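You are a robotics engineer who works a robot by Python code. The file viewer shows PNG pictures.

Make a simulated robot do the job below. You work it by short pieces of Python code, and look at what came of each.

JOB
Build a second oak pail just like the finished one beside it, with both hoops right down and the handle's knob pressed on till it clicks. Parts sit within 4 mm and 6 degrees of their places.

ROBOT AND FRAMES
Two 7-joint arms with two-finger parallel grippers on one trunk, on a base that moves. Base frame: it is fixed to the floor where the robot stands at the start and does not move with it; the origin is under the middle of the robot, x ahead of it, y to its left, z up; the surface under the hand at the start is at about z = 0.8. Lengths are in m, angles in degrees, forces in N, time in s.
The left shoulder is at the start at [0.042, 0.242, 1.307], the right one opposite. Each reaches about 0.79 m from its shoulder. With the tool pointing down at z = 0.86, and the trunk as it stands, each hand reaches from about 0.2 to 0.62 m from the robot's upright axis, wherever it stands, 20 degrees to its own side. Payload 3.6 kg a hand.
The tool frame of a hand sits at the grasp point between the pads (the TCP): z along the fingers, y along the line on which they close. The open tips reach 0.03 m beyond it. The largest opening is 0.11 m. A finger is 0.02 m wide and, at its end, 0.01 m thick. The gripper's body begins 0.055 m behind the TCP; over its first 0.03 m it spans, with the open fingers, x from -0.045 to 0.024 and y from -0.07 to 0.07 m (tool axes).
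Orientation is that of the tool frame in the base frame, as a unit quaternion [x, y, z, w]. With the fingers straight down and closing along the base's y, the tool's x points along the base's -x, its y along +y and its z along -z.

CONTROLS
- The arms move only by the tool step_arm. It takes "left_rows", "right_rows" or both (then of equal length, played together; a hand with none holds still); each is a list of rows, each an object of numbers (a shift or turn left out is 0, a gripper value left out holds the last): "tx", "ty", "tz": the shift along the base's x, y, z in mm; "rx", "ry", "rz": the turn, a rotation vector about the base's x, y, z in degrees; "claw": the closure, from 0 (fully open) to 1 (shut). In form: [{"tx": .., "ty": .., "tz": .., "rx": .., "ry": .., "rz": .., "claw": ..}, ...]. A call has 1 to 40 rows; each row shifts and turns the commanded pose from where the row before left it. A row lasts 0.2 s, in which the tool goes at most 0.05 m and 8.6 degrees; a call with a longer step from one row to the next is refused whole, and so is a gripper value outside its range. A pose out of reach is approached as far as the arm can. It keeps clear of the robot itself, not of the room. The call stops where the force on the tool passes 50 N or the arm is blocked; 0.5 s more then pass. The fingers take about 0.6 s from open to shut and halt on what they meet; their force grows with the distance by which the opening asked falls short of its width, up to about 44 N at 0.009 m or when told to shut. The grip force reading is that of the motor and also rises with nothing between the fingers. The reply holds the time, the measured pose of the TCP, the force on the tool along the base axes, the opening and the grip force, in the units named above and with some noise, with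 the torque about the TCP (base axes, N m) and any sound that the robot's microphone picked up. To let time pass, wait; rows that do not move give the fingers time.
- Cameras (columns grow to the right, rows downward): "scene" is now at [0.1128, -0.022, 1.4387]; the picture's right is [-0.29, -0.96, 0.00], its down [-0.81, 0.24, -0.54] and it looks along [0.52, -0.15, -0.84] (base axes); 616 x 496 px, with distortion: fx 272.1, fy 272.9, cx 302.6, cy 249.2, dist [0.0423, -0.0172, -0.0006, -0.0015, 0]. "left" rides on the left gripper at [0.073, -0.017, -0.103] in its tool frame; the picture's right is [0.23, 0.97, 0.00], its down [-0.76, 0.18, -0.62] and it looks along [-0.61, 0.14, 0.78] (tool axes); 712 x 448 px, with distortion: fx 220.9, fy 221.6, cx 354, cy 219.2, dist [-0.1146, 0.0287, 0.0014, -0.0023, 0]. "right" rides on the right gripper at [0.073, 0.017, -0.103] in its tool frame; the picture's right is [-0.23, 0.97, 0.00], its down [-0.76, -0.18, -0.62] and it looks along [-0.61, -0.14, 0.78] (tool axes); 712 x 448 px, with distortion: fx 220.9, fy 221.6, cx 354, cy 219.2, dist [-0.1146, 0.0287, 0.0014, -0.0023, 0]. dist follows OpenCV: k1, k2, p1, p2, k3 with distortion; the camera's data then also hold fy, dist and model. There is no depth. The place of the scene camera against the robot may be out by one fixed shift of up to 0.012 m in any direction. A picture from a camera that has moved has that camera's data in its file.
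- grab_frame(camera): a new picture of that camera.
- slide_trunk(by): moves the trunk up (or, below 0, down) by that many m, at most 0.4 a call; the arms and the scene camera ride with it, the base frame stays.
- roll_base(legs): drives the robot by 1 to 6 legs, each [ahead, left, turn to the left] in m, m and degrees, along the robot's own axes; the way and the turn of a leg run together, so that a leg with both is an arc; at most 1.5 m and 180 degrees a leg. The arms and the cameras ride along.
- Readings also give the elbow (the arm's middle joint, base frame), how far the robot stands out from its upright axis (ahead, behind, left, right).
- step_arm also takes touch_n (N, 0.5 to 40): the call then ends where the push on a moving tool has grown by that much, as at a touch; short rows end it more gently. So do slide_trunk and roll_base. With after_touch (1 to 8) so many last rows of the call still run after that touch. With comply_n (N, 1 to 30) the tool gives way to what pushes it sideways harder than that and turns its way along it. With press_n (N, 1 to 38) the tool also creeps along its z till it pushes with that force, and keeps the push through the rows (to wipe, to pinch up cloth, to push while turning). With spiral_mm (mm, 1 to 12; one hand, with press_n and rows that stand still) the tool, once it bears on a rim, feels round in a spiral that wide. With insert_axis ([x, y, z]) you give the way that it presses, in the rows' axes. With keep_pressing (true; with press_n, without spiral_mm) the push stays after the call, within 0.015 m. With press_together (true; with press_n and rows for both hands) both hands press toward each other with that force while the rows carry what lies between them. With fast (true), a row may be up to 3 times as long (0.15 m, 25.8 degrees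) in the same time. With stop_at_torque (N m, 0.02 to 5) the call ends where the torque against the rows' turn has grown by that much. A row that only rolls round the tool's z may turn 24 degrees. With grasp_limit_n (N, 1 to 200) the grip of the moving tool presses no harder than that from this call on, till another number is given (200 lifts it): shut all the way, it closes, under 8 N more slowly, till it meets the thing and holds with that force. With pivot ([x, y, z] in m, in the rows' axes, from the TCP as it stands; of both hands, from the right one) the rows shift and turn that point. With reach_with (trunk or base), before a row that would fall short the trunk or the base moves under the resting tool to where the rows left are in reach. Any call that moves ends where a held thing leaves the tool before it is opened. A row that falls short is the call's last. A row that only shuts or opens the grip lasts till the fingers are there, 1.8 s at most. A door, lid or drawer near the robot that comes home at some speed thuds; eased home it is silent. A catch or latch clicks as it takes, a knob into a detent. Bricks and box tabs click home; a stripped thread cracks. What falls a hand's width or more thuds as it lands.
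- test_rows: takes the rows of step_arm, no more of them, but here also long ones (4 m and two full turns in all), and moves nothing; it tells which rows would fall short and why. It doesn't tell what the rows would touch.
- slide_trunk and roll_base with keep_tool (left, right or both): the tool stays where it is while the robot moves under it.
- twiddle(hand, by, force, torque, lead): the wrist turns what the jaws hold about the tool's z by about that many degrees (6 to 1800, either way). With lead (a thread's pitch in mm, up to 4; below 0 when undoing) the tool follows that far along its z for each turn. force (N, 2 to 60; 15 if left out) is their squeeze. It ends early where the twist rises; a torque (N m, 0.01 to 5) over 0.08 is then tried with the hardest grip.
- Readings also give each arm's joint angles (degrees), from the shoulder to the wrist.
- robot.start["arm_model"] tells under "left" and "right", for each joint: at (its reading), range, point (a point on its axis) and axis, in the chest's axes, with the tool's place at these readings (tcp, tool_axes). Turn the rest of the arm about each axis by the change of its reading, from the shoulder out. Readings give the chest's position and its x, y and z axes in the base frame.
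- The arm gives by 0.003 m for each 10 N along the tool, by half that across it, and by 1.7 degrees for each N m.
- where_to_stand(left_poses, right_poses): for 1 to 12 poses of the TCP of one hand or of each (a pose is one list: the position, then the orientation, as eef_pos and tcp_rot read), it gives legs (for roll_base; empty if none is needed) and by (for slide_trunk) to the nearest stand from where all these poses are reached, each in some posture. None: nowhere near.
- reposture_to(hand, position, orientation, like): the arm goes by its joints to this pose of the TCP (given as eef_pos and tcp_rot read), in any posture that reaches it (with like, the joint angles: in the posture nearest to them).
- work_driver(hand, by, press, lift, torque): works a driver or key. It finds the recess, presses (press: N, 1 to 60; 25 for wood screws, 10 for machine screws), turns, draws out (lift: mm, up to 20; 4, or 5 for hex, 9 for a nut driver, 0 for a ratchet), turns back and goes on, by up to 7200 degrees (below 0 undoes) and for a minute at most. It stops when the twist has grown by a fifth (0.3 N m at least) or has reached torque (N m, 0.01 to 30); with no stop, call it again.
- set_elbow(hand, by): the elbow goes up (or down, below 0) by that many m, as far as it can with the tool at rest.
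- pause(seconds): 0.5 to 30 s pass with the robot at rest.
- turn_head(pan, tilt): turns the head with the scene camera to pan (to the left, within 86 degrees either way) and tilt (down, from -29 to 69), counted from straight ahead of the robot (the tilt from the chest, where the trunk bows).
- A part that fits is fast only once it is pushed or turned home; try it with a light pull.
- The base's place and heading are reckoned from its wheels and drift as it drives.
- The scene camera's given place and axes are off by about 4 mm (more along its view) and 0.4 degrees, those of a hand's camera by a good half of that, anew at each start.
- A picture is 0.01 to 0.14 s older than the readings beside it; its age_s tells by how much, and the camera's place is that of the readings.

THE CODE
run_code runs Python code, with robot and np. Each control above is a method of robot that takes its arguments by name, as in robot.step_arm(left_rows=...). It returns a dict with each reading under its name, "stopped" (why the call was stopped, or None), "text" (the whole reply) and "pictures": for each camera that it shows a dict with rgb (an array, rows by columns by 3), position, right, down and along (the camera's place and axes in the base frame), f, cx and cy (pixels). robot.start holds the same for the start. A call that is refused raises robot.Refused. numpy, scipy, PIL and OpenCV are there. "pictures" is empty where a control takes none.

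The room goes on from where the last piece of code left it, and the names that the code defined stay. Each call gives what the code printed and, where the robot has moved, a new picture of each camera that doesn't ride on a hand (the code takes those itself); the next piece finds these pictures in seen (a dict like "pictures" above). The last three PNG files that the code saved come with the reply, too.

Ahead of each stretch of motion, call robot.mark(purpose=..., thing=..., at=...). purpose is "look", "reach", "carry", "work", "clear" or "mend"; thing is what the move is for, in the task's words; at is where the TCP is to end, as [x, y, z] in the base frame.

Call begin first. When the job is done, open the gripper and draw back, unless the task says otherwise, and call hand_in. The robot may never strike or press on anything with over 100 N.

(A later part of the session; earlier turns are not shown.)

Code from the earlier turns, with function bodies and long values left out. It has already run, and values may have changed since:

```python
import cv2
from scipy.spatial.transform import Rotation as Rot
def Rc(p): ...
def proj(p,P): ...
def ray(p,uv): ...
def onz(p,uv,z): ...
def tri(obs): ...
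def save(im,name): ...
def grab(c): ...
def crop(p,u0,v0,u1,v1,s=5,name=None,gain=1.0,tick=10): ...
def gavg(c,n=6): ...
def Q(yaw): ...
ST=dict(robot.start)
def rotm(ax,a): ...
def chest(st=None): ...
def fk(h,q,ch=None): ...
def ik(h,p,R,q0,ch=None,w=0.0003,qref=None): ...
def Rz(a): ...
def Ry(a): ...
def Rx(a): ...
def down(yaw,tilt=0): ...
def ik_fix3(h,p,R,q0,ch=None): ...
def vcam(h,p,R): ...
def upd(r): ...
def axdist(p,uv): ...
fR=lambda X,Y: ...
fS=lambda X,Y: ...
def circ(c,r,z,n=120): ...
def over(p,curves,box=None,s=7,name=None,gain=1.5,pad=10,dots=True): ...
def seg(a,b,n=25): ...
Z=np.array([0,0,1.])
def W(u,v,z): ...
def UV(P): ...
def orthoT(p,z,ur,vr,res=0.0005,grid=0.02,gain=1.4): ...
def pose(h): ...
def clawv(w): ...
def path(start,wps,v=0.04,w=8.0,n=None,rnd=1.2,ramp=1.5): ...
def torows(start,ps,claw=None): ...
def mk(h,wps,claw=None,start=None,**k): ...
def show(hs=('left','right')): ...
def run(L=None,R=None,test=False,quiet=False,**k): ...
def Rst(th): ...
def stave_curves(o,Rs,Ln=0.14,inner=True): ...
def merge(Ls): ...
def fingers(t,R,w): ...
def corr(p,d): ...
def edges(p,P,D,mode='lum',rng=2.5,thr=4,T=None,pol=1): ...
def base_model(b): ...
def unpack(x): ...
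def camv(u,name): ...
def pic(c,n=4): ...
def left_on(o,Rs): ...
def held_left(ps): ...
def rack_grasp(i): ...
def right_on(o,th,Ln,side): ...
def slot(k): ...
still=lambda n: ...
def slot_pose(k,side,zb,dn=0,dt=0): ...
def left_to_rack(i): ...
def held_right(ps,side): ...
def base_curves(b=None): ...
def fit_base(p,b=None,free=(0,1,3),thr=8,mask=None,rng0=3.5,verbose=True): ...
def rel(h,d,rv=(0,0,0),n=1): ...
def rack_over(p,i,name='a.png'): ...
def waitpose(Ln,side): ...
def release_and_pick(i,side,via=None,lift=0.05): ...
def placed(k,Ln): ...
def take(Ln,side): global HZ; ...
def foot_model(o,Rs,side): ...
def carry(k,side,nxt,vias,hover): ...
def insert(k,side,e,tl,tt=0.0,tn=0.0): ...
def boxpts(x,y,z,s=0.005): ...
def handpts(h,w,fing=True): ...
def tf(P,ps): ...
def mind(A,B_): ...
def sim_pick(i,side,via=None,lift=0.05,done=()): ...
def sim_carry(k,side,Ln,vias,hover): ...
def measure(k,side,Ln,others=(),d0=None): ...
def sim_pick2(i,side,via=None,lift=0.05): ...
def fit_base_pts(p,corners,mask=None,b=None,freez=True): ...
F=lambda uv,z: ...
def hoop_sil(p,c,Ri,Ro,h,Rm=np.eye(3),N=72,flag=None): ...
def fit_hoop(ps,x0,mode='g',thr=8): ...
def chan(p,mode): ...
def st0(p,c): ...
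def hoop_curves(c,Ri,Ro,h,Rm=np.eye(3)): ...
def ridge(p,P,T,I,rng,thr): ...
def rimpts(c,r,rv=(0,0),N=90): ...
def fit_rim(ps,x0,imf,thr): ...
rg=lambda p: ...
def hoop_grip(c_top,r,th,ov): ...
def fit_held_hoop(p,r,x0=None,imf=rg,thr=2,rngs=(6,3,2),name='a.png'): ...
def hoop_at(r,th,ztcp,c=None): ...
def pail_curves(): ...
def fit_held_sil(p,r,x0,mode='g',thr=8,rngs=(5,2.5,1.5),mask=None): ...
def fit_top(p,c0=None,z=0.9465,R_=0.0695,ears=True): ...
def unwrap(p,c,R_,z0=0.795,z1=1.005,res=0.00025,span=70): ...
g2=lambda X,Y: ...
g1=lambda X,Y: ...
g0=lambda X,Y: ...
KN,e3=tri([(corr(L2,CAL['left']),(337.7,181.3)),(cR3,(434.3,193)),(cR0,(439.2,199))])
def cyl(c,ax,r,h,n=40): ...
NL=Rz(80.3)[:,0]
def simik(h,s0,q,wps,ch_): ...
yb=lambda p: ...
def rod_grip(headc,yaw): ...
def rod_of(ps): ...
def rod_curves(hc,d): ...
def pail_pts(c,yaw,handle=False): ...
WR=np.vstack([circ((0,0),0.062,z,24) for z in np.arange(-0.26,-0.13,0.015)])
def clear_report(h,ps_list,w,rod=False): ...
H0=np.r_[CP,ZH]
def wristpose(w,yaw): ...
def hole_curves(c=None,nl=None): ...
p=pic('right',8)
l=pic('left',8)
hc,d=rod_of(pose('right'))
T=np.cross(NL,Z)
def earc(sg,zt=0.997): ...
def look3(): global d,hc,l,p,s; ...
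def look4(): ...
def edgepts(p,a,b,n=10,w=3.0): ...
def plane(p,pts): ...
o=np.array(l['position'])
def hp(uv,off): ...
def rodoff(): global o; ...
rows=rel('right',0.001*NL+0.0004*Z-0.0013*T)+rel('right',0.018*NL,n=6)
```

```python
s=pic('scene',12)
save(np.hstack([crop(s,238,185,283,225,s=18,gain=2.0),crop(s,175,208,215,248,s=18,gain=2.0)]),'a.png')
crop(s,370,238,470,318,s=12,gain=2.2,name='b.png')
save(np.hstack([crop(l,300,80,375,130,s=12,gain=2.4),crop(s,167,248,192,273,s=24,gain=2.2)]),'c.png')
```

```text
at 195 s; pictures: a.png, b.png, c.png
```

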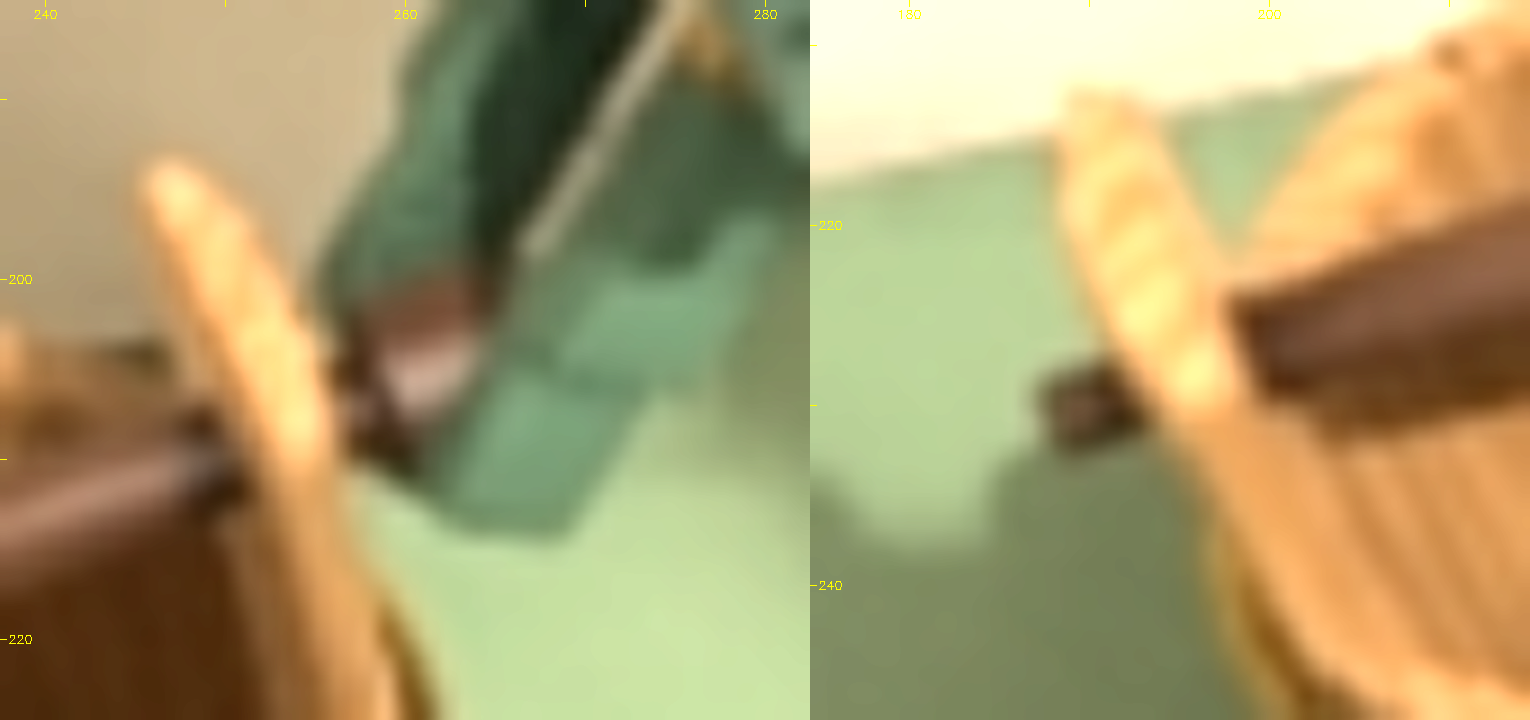

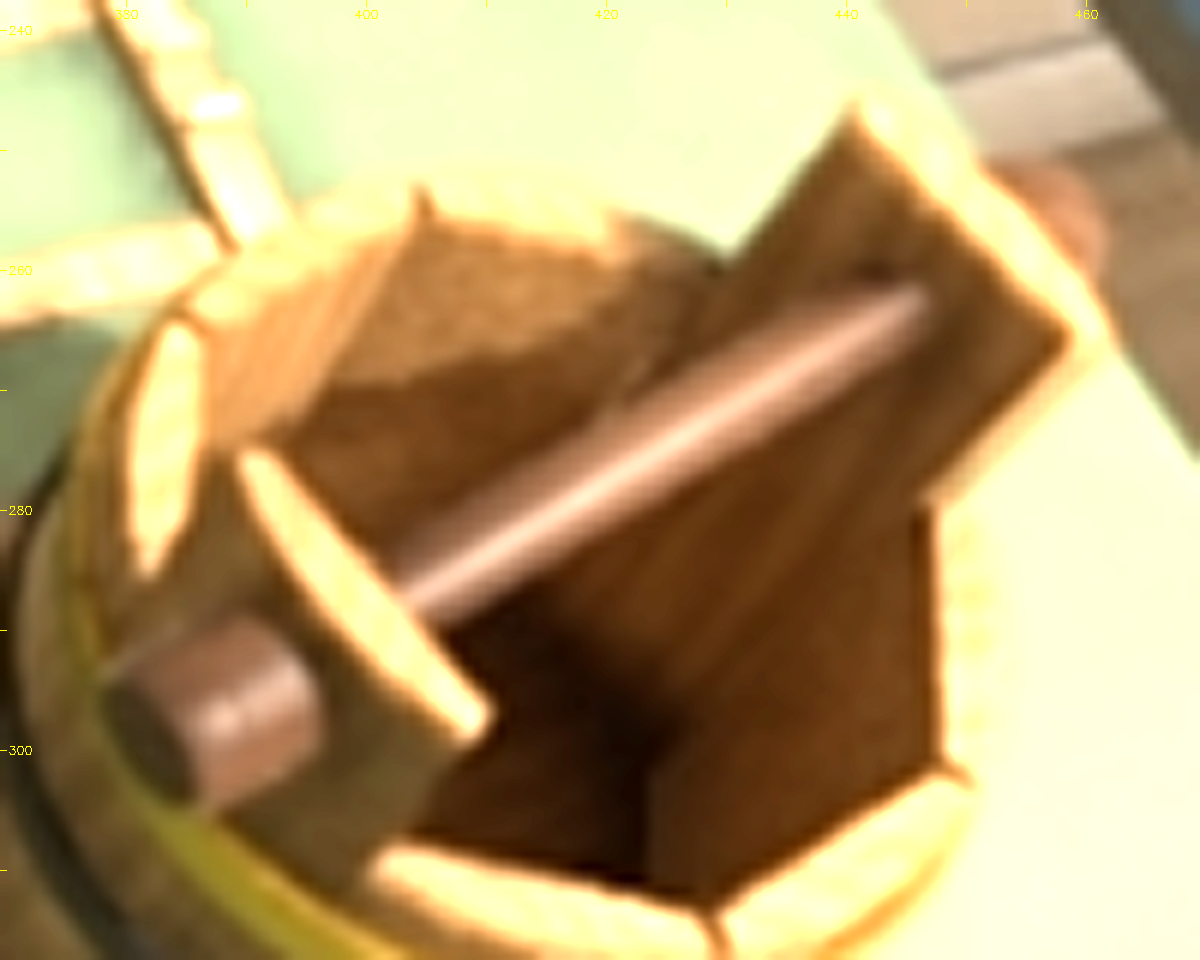

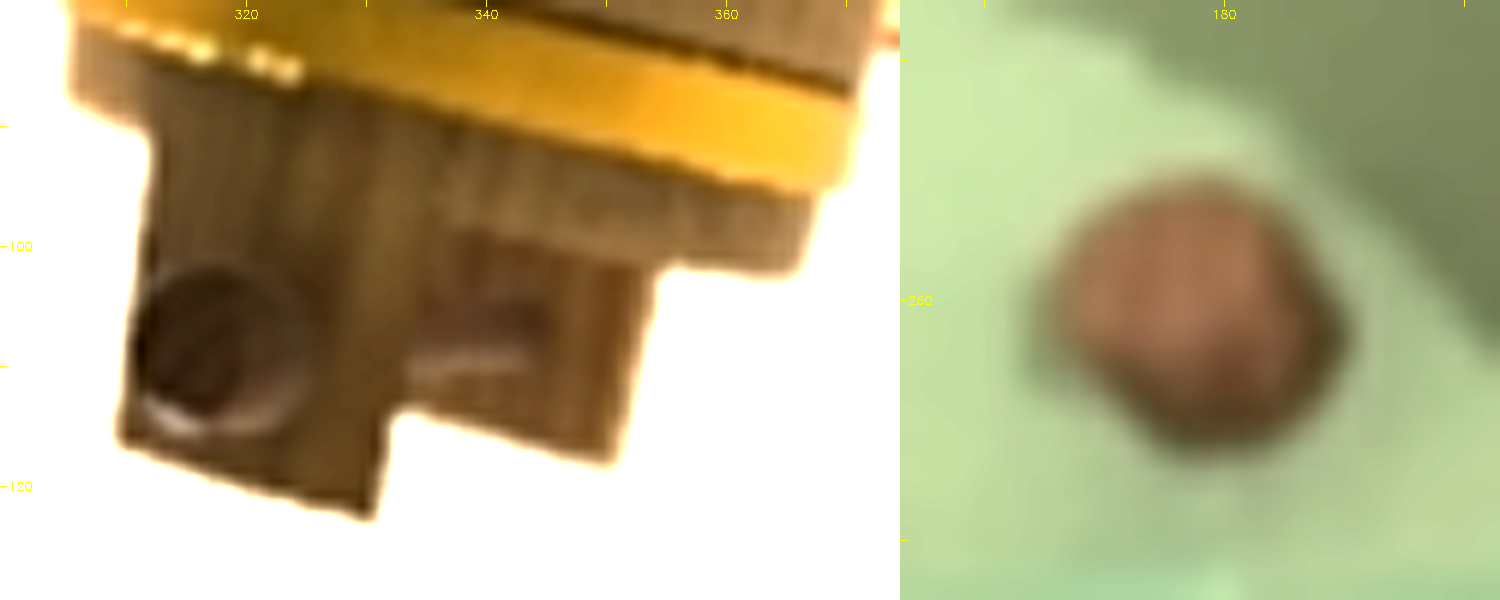

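```python
print({k:v for k,v in ST.items() if 'chest' in k or 'trunk' in k}, {k:v for k,v in robot.start.items() if 'chest' in k or 'trunk' in k})
print(onz(s,(177.8,259.2),0.819), KN)
K3=np.r_[KN[:2],0]
wps=[(np.array([0.55,-0.165,0.955]),down(-108,50)),(K3+0.035*NL+0.915*Z,down(-99.7,8)),(K3+0.012*NL+0.872*Z,down(-99.7,0))]
rows=mk('left',wps,claw={0:0.055})
run(L=rows+mk('left',[(K3+0.833*Z,None)],start=wps[-1]),test=True)
```

```text
{'trunk travel left (down, up)': [-0.422, 0.341], 'chest position': [0.0939, -0.2314, 1.3084], 'chest axes': [[0.9467, -0.3162, -0.0608], [0.3168, 0.9485, 0.0001], [0.0576, -0.0193, 0.9981]]} {'trunk travel left (down, up)': [-0.421, 0.342], 'chest position': [0.0229, -0.0003, 1.3078], 'chest axes': [[0.9981, 0.0, -0.0614], [0.0, 1.0, 0.0001], [0.0614, -0.0001, 0.9981]]}
[[ 0.657  -0.2229  0.819 ]] [ 0.6575 -0.225   0.8164]
16 every row is in reach
at 195 s; pictures: scene
```

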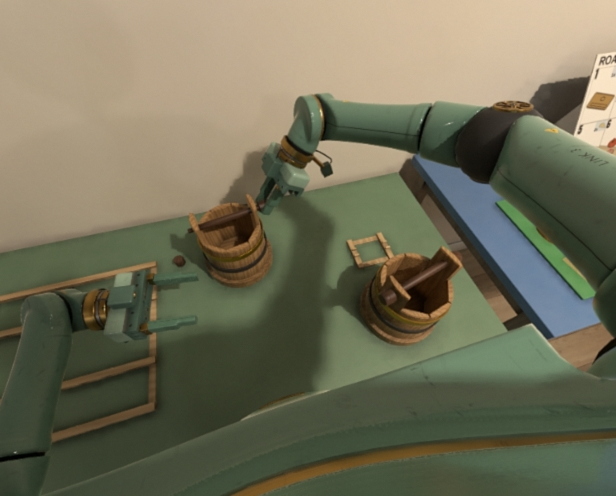

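```python
ps=path(pose('left'),wps+[(K3+0.833*Z,None)])
clear_report('left',ps,0.055)
TIP=H0+0.087*NL
HP=np.vstack([handpts('left',0.055),WR])
print([int(1000*np.min(np.linalg.norm(tf(HP,q_)-TIP,axis=1))) for q_ in ps])
w2=[(K3+0.015*NL+0.87*Z,down(-99.7,5)),(H0+0.175*NL+0.025*T-0.03*Z,down(-99.7,55)),(H0+0.145*NL,down(-99.7,90))]
ps2=path(ps[-1],w2)
clear_report('left',ps2,0.025)
print([int(1000*np.min(np.linalg.norm(tf(HP,q_)-TIP,axis=1))) for q_ in ps2])
run(L=torows(pose('left'),ps+ps2),test=True)
print(WR.min(0),WR.max(0))
```

```text
[[ 68  65  63  66  73  77  79  83  87  84  65  42  24  20]
 [334 349 366 385 404 418 430 437 437 439 438 424 411 406]
 [ 78  87  99 111 124 122 113 104  97  90  77  47  15   3]
 [442 455 469 484 498 515 534 554 575 595 612 619 621 622]
 [592 600 611 624 639 658 679 701 722 744 762 769 771 771]]
[100, 89, 79, 72, 73, 77, 84, 92, 80, 68, 53, 33, 16, 12]
[[ 29  45  56  67  68  67  66  66  63  56  51  47  41  40]
 [413 425 431 436 442 448 455 454 449 440 432 424 417 414]
 [ 14  39  51  62  73  85  97 108 100  90  81  74  69  67]
 [621 617 611 604 595 586 577 568 561 554 548 542 538 537]
 [770 767 761 755 748 742 736 729 723 718 712 707 702 700]]
[19, 40, 51, 58, 68, 80, 83, 73, 64, 54, 45, 41, 40, 39]
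28 every row is in reach
[-0.0614 -0.0619 -0.26  ] [ 0.062   0.0619 -0.14  ]
at 195 s; pictures: scene
```

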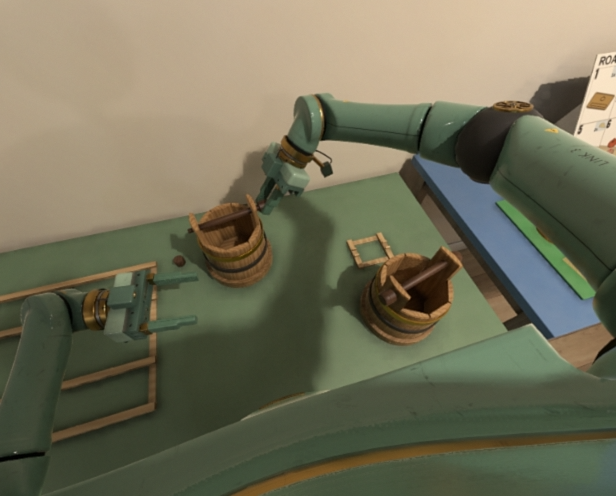

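```python
for YK in (-115,-125,-135):
    wps=[(np.array([0.55,-0.165,0.955]),down((YK-115)/2,50)),(K3+0.030*NL+0.915*Z,down(YK,8)),(K3+0.008*NL+0.868*Z,down(YK,0))]
    ps=path(pose('left'),wps+[(K3+0.833*Z,None)])
    clear_report('left',ps[-5:],0.055)
    print([int(1000*np.min(np.linalg.norm(tf(HP,q_)-TIP,axis=1))) for q_ in ps])
    w2=[(K3+0.015*NL+0.87*Z,down(YK+2,5)),(H0+0.175*NL+0.025*T-0.03*Z,down(-108,55)),(H0+0.145*NL,down(-99.7,90))]
    ps2=path(ps[-1],w2)
    run(L=torows(pose('left'),ps+ps2),test=True)
```

```text
[[ 78  69  44  23  20]
 [448 445 432 421 417]
 [ 90  77  47  15   3]
 [598 614 619 620 621]
 [745 761 765 767 767]]
[99, 89, 80, 73, 72, 73, 77, 86, 77, 70, 60, 43, 25, 20]
28 every row is in reach
[[ 74  67  44  23  21]
 [457 455 442 429 426]
 [ 90  77  48  15   3]
 [595 610 614 615 615]
 [751 765 768 768 769]]
[99, 89, 80, 74, 72, 72, 74, 81, 75, 70, 63, 48, 26, 21]
28 every row is in reach
[[ 66  61  43  25  22]
 [468 467 446 429 426]
 [ 90  78  48  15   3]
 [593 608 611 612 612]
 [758 770 771 770 771]]
[98, 89, 80, 75, 73, 71, 71, 76, 72, 68, 64, 50, 25, 19]
28 every row is in reach
at 195 s; pictures: scene
```

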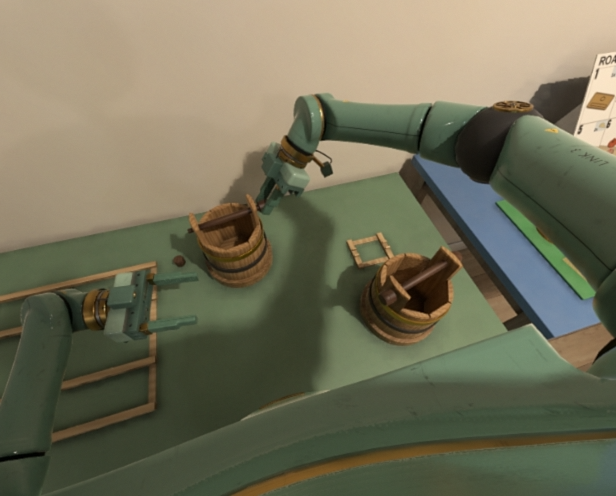

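```python
YK=-118
wps=[(np.array([0.55,-0.165,0.955]),down((YK-115)/2,50)),(K3+0.030*NL+0.915*Z,down(YK,8)),(K3+0.006*NL+0.868*Z,down(YK,0),0.03)]
robot.mark(purpose='reach',thing='knob',at=[float(KN[0]),float(KN[1]),0.834])
r=run(L=mk('left',wps,claw={0:0.055}),R=rel('right',0.0033*NL-0.0007*Z+0.0005*T,n=3))
l=pic('left',6); s=pic('scene',6); p=pic('right',4)
kc=lambda c:[circ(c,0.0105,0.819,50),circ(c,0.0125,0.799,50)]
save(cv2.resize(l['rgb'],None,fx=1.6,fy=1.6,interpolation=cv2.INTER_CUBIC),'a.png')
over(l,kc(KN),s=14,pad=15,name='b.png',gain=1.6)
crop(s,140,150,300,295,s=7,gain=1.5,name='c.png')
```

```text
t 197.8 rows 13
left pos [ 0.6585 -0.2182  0.8674] uv [0.6936 0.0105] F [-0.2, 1.3, -0.5] T [-0.01, 0.03, -0.01] w 0.0551 0.1 q [50, 10, -41, 47, 66, -101, -47]
right pos [ 0.5617 -0.4544  0.9925] uv [ 0.6799 -0.2444] F [0.3, -0.2, 0.3] T [-0.02, 0.02, 0.0] w 0.0239 43.7 q [76, 23, -90, 63, -87, 72, 90]
at 198 s; pictures: scene, a.png, b.png, c.png
```

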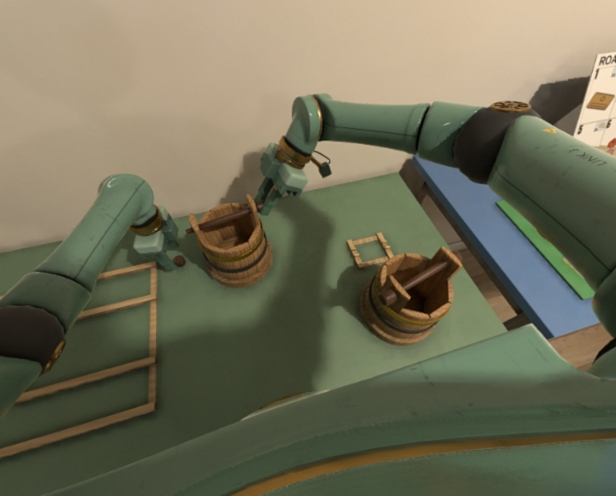

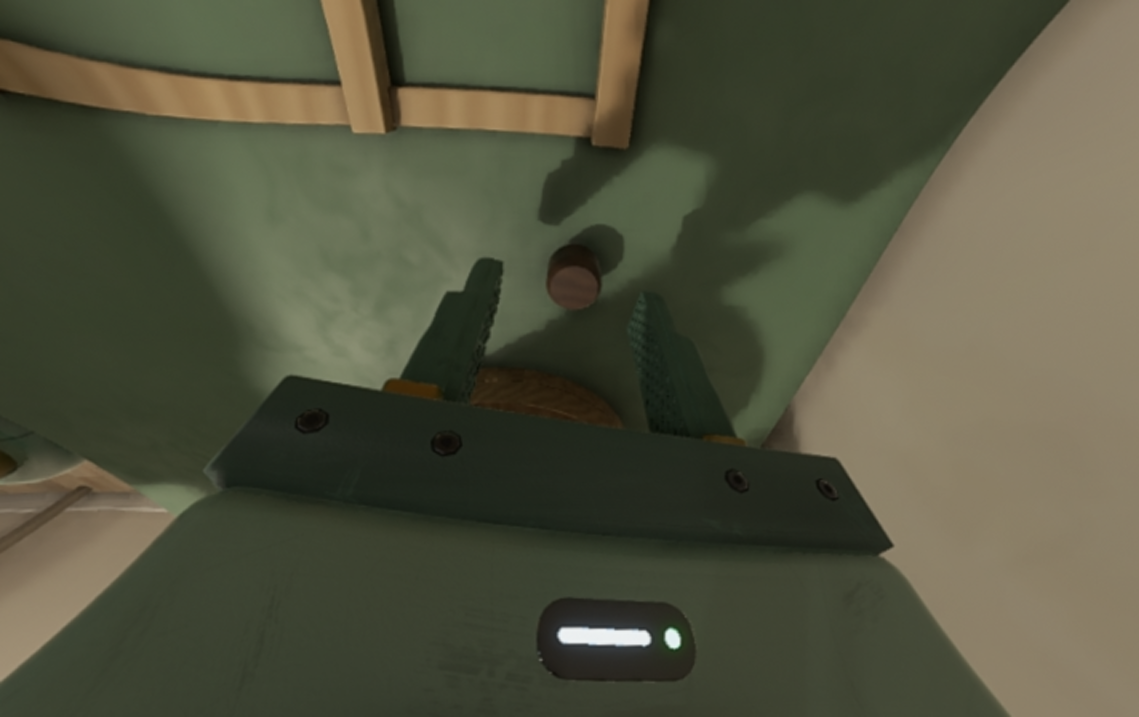

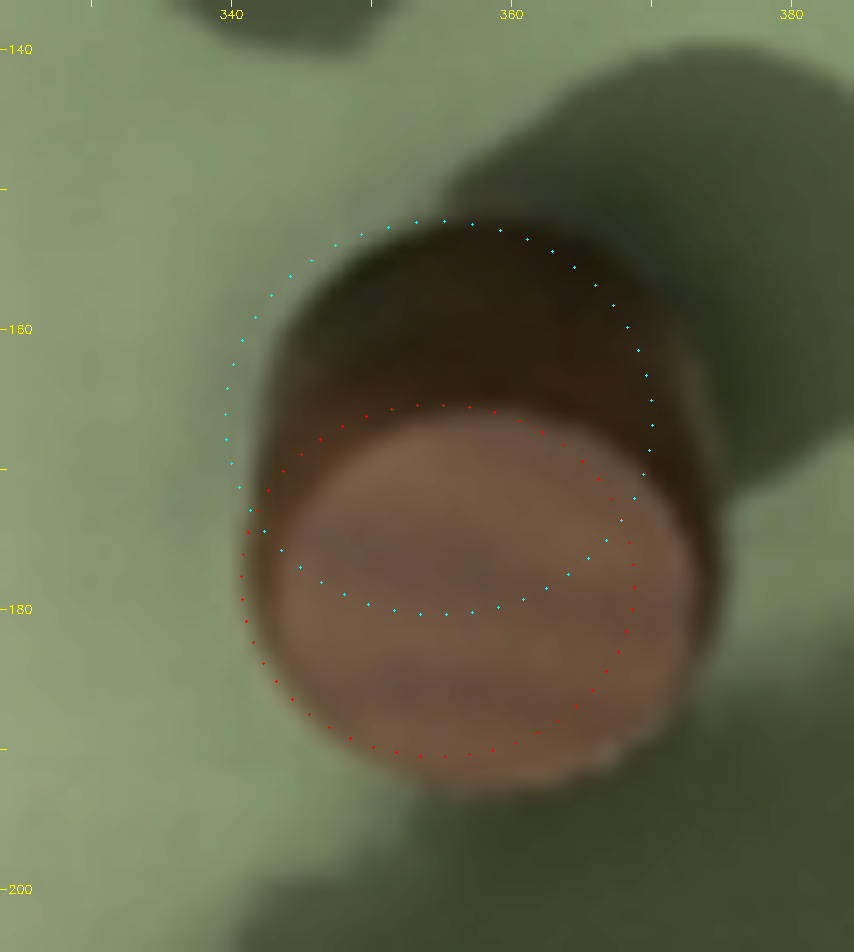

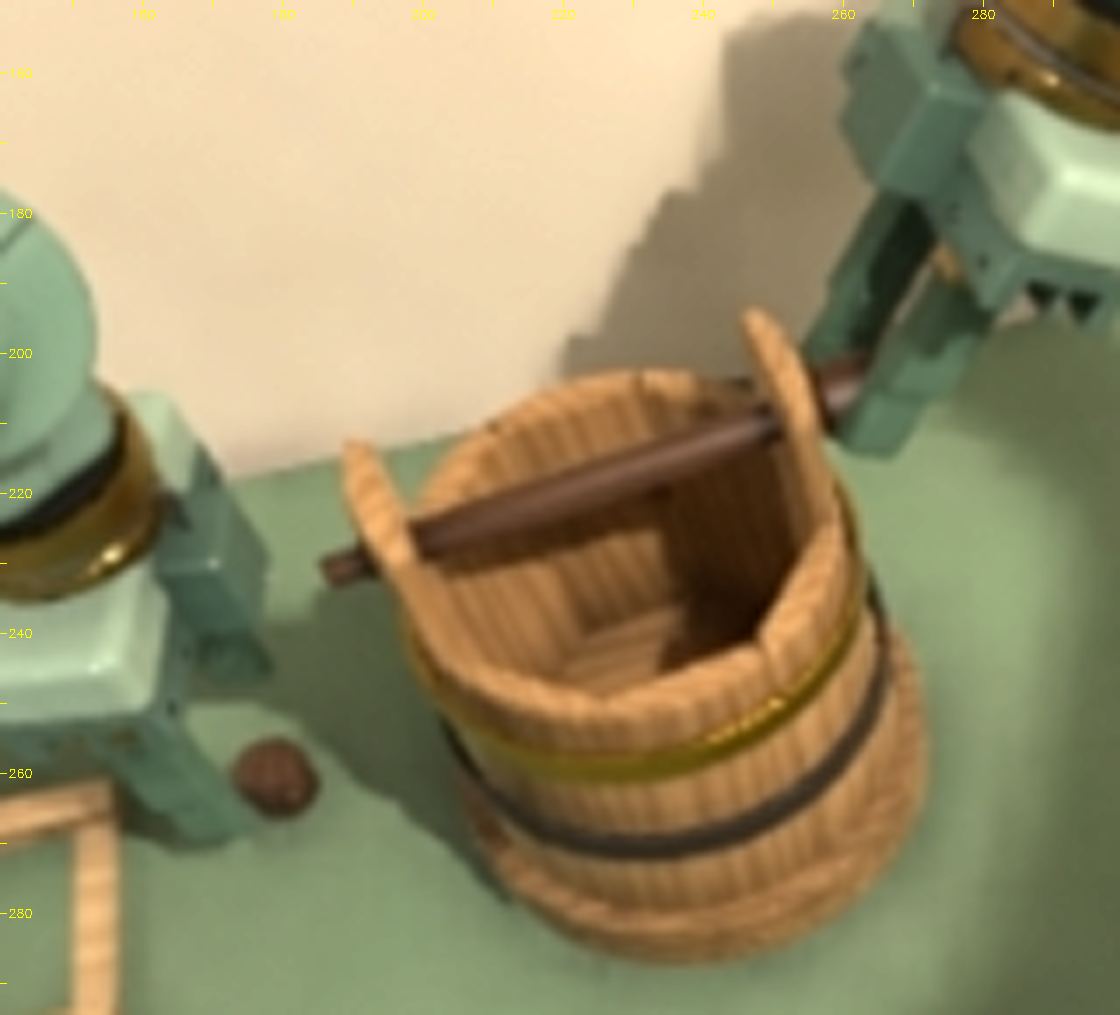

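```python
print(tri([(l,(358.3,179.4)),(s,(177.9,259.2))]))
t,R=pose('left'); ct,cR=l['cpose']; print(t,ct)
for z in (0.817,0.819,0.821,0.823):
    X=onz(l,(358.3,179.4),z)[0]; e=onz(l,[(343.4,179),(373.2,179)],z); print(X,'in tool',cR.T@(X-ct),'dia',np.linalg.norm(e[0]-e[1]))
B=onz(l,[(358,152.3),(350,154.3),(344.5,159.5),(366,154.5),(371.5,160)],0.799)
from scipy.optimize import least_squares
f=least_squares(lambda c:np.linalg.norm(B[:,:2]-c,axis=1)-0.0128,KN[:2]); print(f.x,f.fun,cR.T@(np.r_[f.x,0.799]-ct))
print(np.degrees(Rot.from_matrix(down(YK)@R.T).as_rotvec()))
```

```text
(array([ 0.6588, -0.2246,  0.8187]), [2.8756653669200194, 0.8361623681662901])
[ 0.6585 -0.2182  0.8674] [ 0.6592 -0.2204  0.868 ]
[ 0.6596 -0.2275  0.817 ] in tool [-0.0063  0.004   0.0509] dia 0.022608428374512664
[ 0.6599 -0.2265  0.819 ] in tool [-0.0053  0.0037  0.0489] dia 0.02230609197676079
[ 0.6601 -0.2254  0.821 ] in tool [-0.0043  0.0034  0.0469] dia 0.022003755579008934
[ 0.6604 -0.2244  0.823 ] in tool [-0.0032  0.0031  0.0449] dia 0.021701419181257054
[ 0.6598 -0.226 ] [ 0.0001  0.     -0.0001 -0.     -0.0001] [-0.005   0.0035  0.0689]
[-0.3536 -0.0788 -0.1043]
at 198 s; pictures: none, as the robot has not moved
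```

```python
dd=cR@np.array([-0.0052,0.0035,0.0]); dd[2]=0.8340-0.8677
rows=rel('left',dd*np.array([.8,.8,.45]),rv=(-0.3,-0.08,0),n=2)+rel('left',dd*np.array([.2,.2,.55]),n=2)+still(1)+[dict(claw=1.0)]
r=run(L=rows)
l=pic('left',6); s=pic('scene',6)
ct,cR=l['cpose']
def kin(ps,x=0,y=0,z0=0.015,h=0.02):
    t,R=ps; c=t+R@np.array([x,y,z0]); return [cyl(c,R[:,2],0.011,h)[0],cyl(c,R[:,2],0.0128,h)[1]]
over(l,kin(l['cpose']),s=10,pad=25,name='a.png',gain=1.8)
crop(s,150,215,220,285,s=12,gain=1.5,name='b.png')
```

```text
t 199.5 rows 6
left pos [ 0.6603 -0.2241  0.8345] uv [0.6973 0.0055] F [0.5, -0.3, -0.3] T [-0.06, 0.0, -0.03] w 0.0249 44.0 q [52, 6, -42, 35, 62, -90, -55]
at 200 s; pictures: scene, a.png, b.png
```

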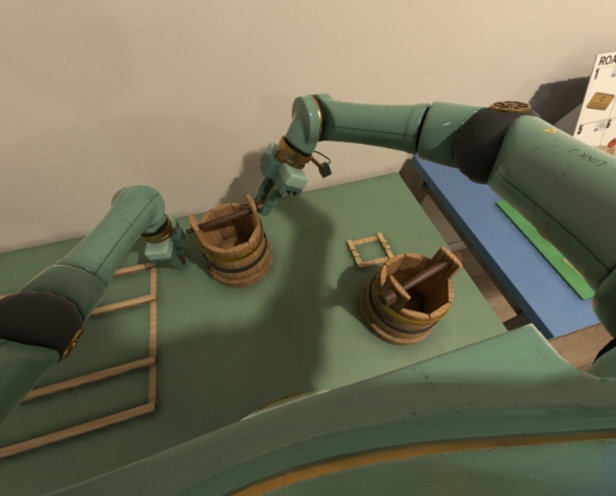

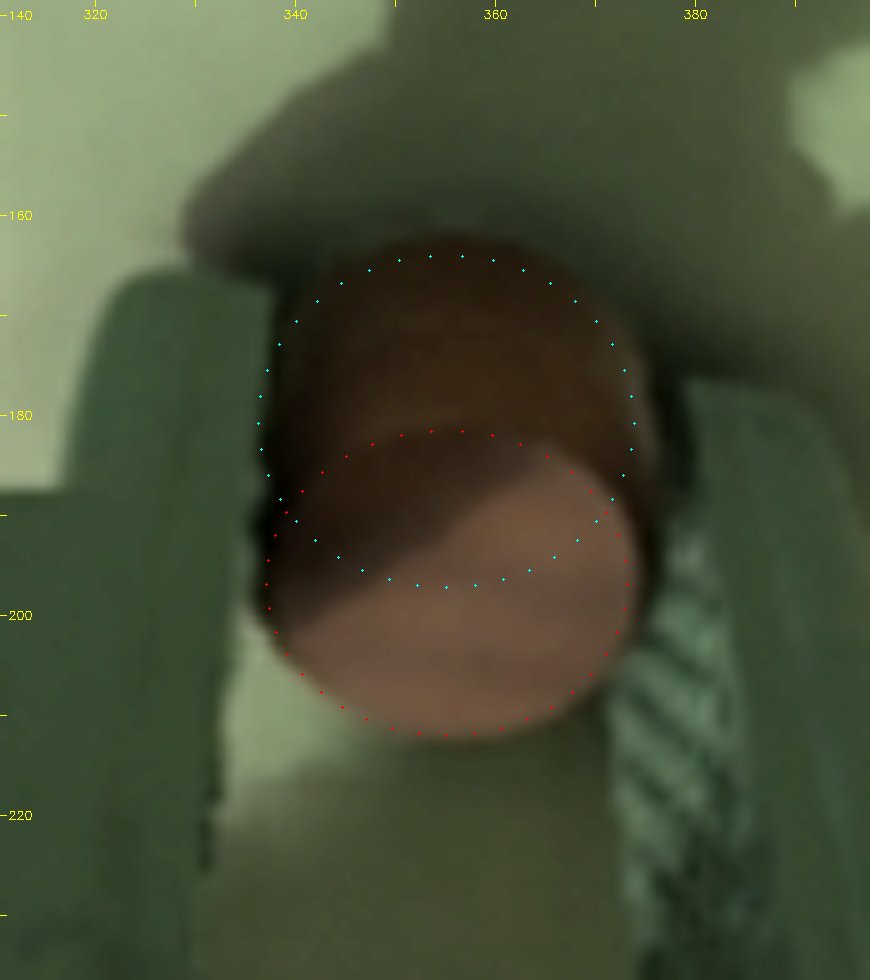

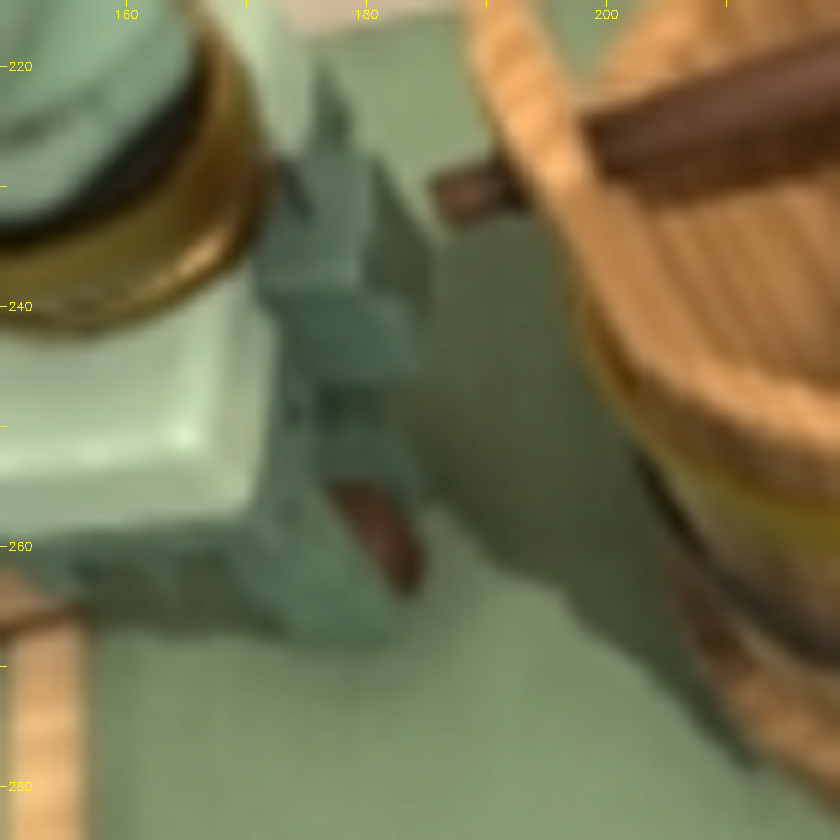

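```python
t0=pose('left')[0]
RK=down(-99.7,90)
w2=[(t0+0.012*NL+0.035*Z,down(YK+1,3),0.03),(H0+0.178*NL+0.025*T-0.03*Z,down(-108,55)),(H0+0.152*NL+0.0005*T+0.001*Z,RK)]
robot.mark(purpose='carry',thing='knob, onto the handle',at=[float(x) for x in H0+0.121*NL])
r=run(L=mk('left',w2)+still(1))
def look5():
    global l,s,p,ct,cR
    l=pic('left',8); s=pic('scene',8); ct,cR=l['cpose']; t,R=pose('left')
    for a,b in ((t,R),(ct,cR)):
        f=a+0.036*b[:,2]-H0; print('face rel',f@NL,f@T,f[2],'dir',b[:,2]@T,b[2,2])
    crop(l,305,90,415,225,s=8,name='a.png',gain=2.0)
    crop(s,140,205,215,265,s=14,gain=1.7,name='b.png')
look5()
save(cv2.resize(l['rgb'],None,fx=1.6,fy=1.6,interpolation=cv2.INTER_CUBIC),'c.png')
```

```text
t 202.8 rows 15
left pos [ 0.6044 -0.212   0.974 ] uv [ 0.6405 -0.0014] F [-0.4, -0.5, -0.4] T [0.04, 0.01, 0.03] w 0.0249 44.2 q [29, 14, 0, 55, 138, -109, -64]
face rel 0.11482595683325476 0.0007516460396703148 0.0019873250087020233 dir -0.006951463302016371 -0.0003520830916096951
face rel 0.11586378250732987 0.001127812653203753 0.0010216511990795984 dir -0.004483942118131301 -0.0006785104046674872
at 203 s; pictures: scene, a.png, b.png, c.png
```

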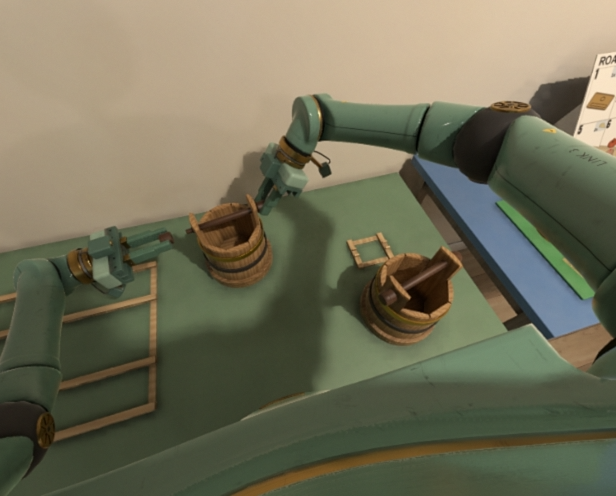

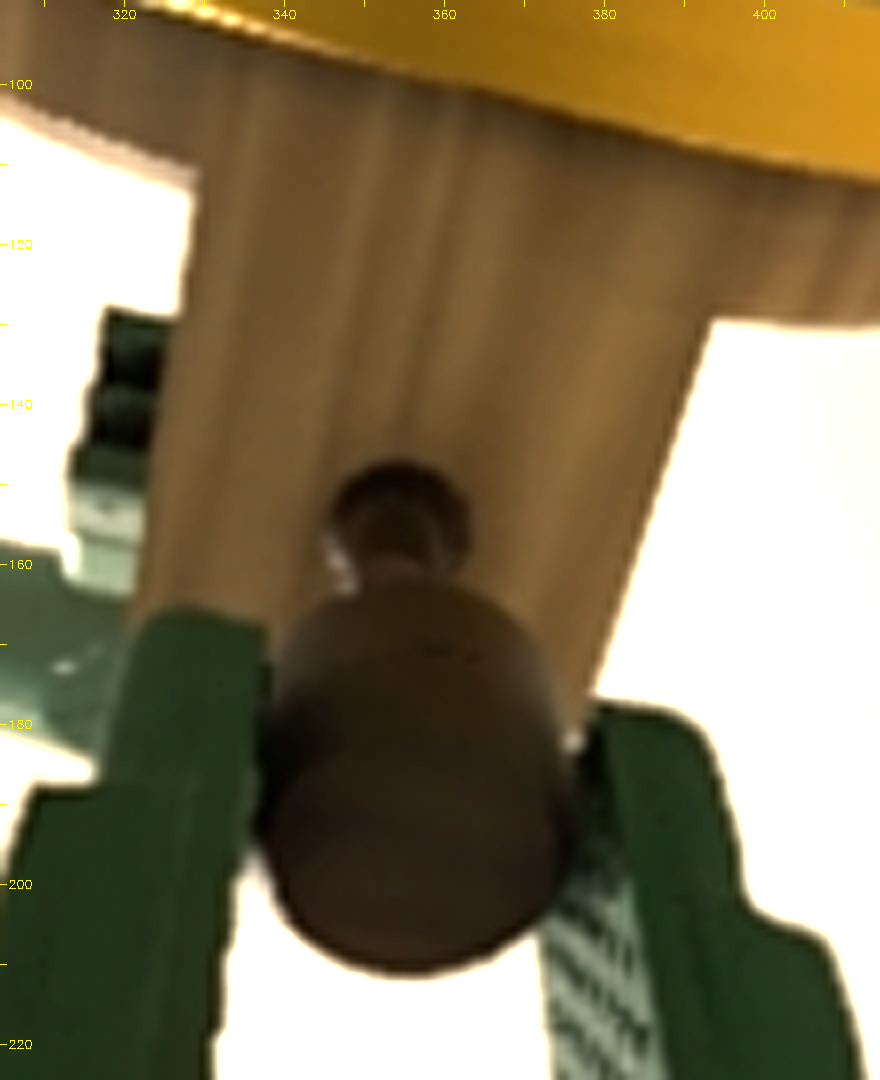

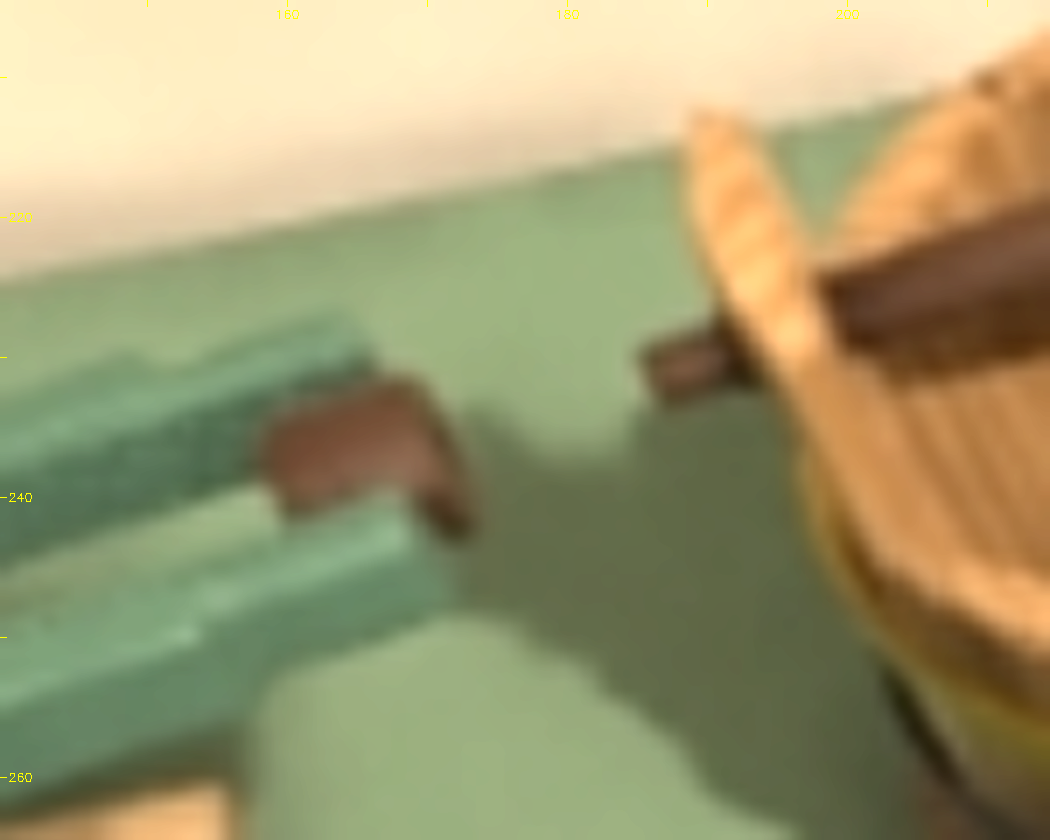

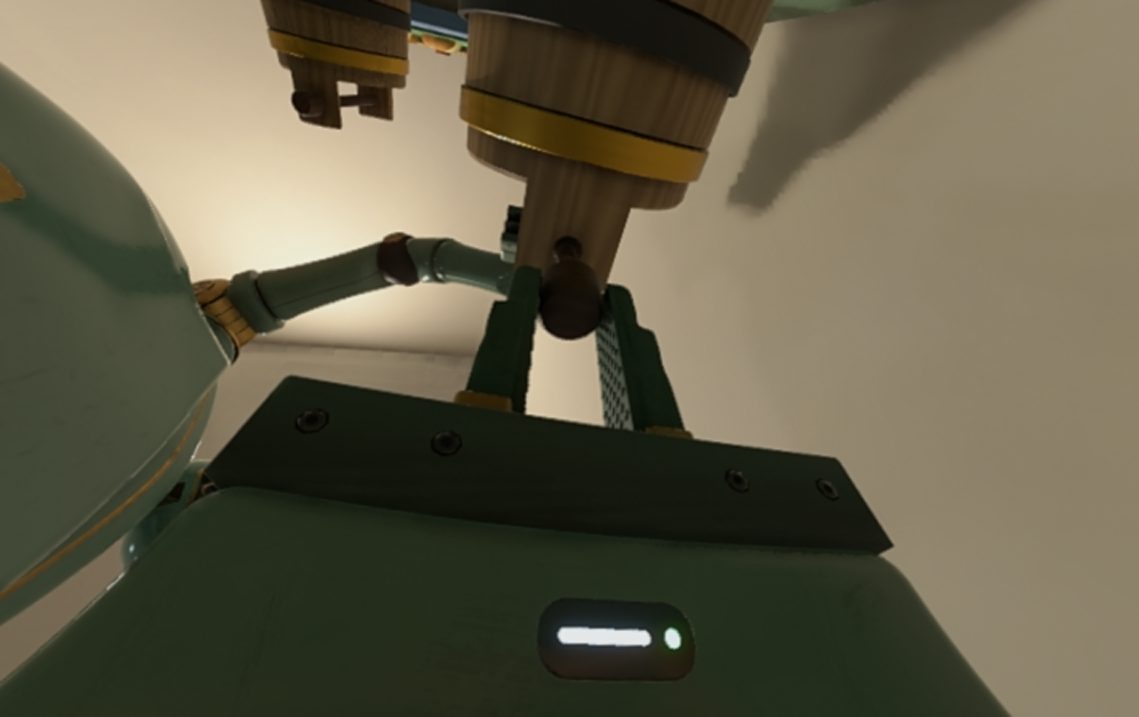

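```python
l=pic('left',16); s=pic('scene',16); ct,cR=l['cpose']
def tl(x,y,z): return ct+cR@np.array([x,y,z])
kz=cR[:,2]
cur=[cyl(tl(0.0003,0.0003,0.014),kz,0.011,0.022)[0],cyl(tl(0.0003,0.0003,0.014),kz,0.013,0.022)[1],np.vstack(cyl(tl(0.0003,0.0003,0.036+0.032),kz,0.0045,0.011)),np.vstack(cyl(tl(0.0003,0.0003,0.036+0.043),kz,0.007,0.004))]
save(np.hstack([over(l,cur,box=(335,140,378,190),s=17,gain=4),crop(l,335,140,378,190,s=17,gain=4)]),'a.png')
save(np.hstack([over(s,cur,box=(155,218,200,252),s=17,gain=2),crop(s,155,218,200,252,s=17,gain=2)]),'b.png')
```

```text
at 203 s; pictures: a.png, b.png
```

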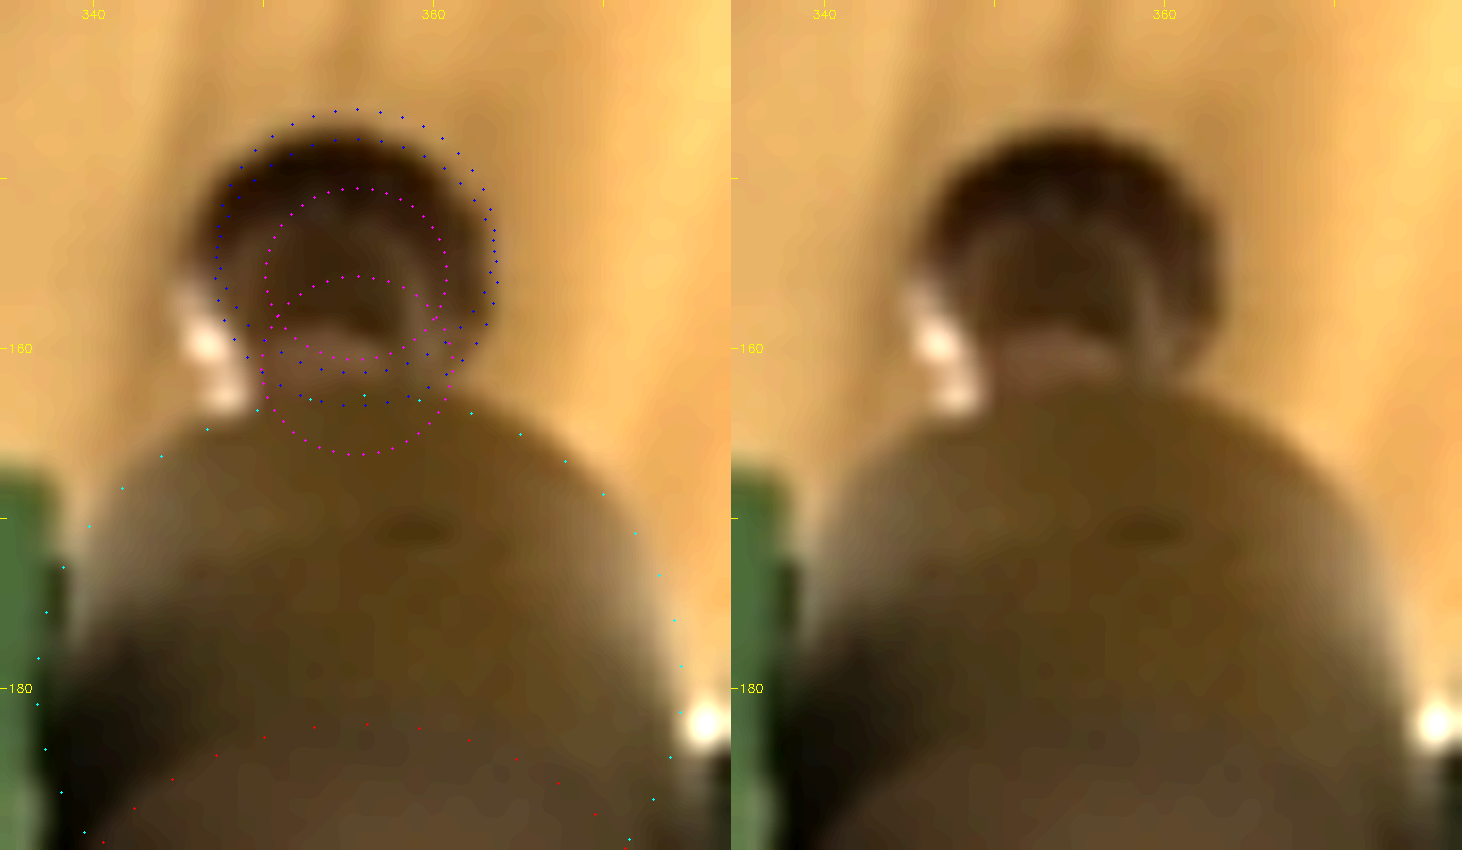

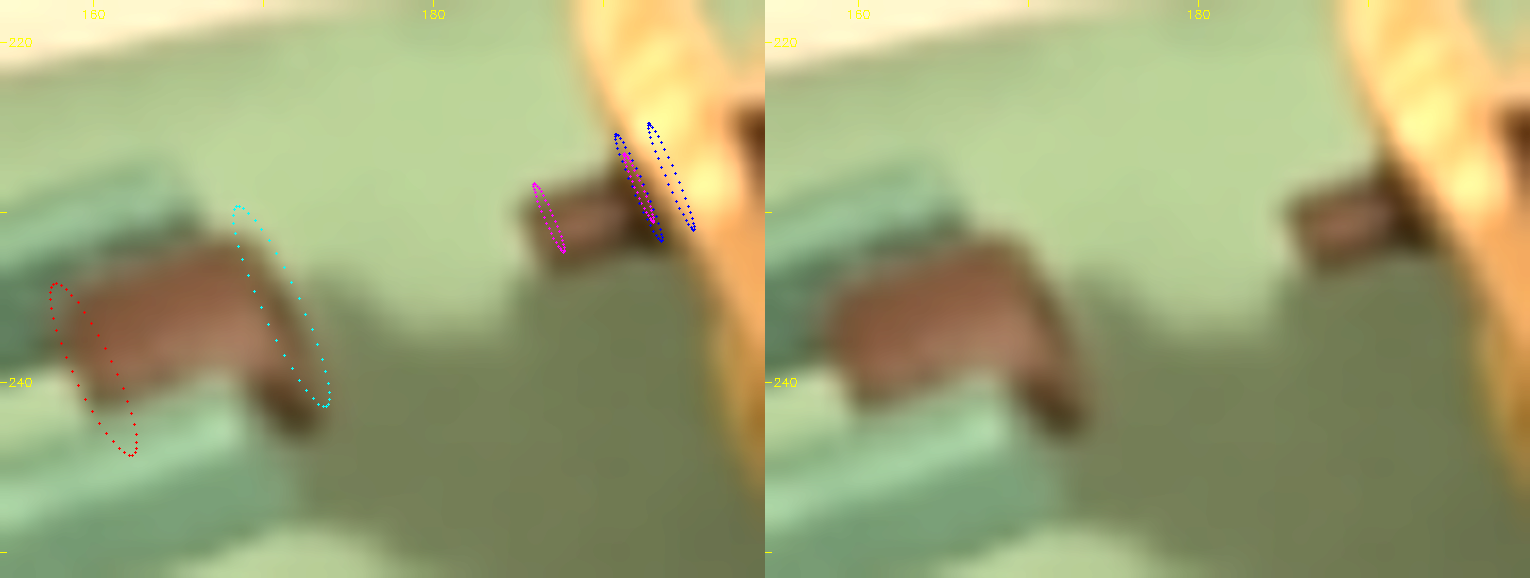

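```python
P0=tl(0.0003,0.0003,0.068)
def J(c): return np.stack([(proj(c,P0+0.001*a)[0]-proj(c,P0)[0]) for a in (NL,T,Z)],1)
A=np.vstack([J(l),J(s)]); print(A)
for dv in (2.3,2.8,3.5):
    b=np.array([-2.1,dv,-0.5,-0.6]); x=np.linalg.lstsq(A,b,rcond=None)[0]; print(x,A@x-b)
```

```text
[[-0.001   1.2135 -0.279 ]
 [ 0.5157  0.2635  1.1292]
 [-0.4825 -0.11   -0.1707]
 [ 0.1633 -0.3467 -0.2852]]
[-0.0468 -1.1105  2.4282] [0.0751 0.1253 0.2302 0.2849]
[ 0.0044 -1.0523  2.7893] [0.0448 0.0748 0.1375 0.1702]
[ 0.0761 -0.9709  3.2949] [0.0025 0.0042 0.0076 0.0095]
at 203 s; pictures: none, as the robot has not moved
```

```python
lA,sA=l,s; PT=P0-0.001*T+0.003*Z
r=run(L=rel('left',-0.014*NL-0.001*T+0.003*Z,n=2)+rel('left',-0.013*NL,n=2)+still(1))
l=pic('left',12); s=pic('scene',16); ct,cR=l['cpose']; kz=cR[:,2]
print('tip in tool by poses',cR.T@(PT-ct))
save(np.hstack([crop(lA,305,90,415,225,s=7,gain=2.0),crop(l,305,90,415,225,s=7,gain=2.0)]),'a.png')
cur=[cyl(tl(0.0003,0.0003,0.014),kz,0.011,0.022)[0],cyl(tl(0.0003,0.0003,0.014),kz,0.013,0.022)[1],np.vstack(cyl(tl(0.0003,0.0003,0.036+0.005),kz,0.0045,0.011))]
save(np.hstack([over(s,cur,box=(165,216,200,248),s=22,gain=2),crop(s,165,216,200,248,s=22,gain=2)]),'b.png')
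```

```text
t 204.0 rows 5
left pos [ 0.5974 -0.2399  0.9757] uv [ 0.6431 -0.0301] F [-0.2, 0.8, -0.2] T [-0.03, 0.01, 0.02] w 0.0249 43.7 q [28, 12, -1, 57, 135, -106, -64]
tip in tool by poses [-0.0011  0.0004  0.0394]
at 204 s; pictures: scene, a.png, b.png
```

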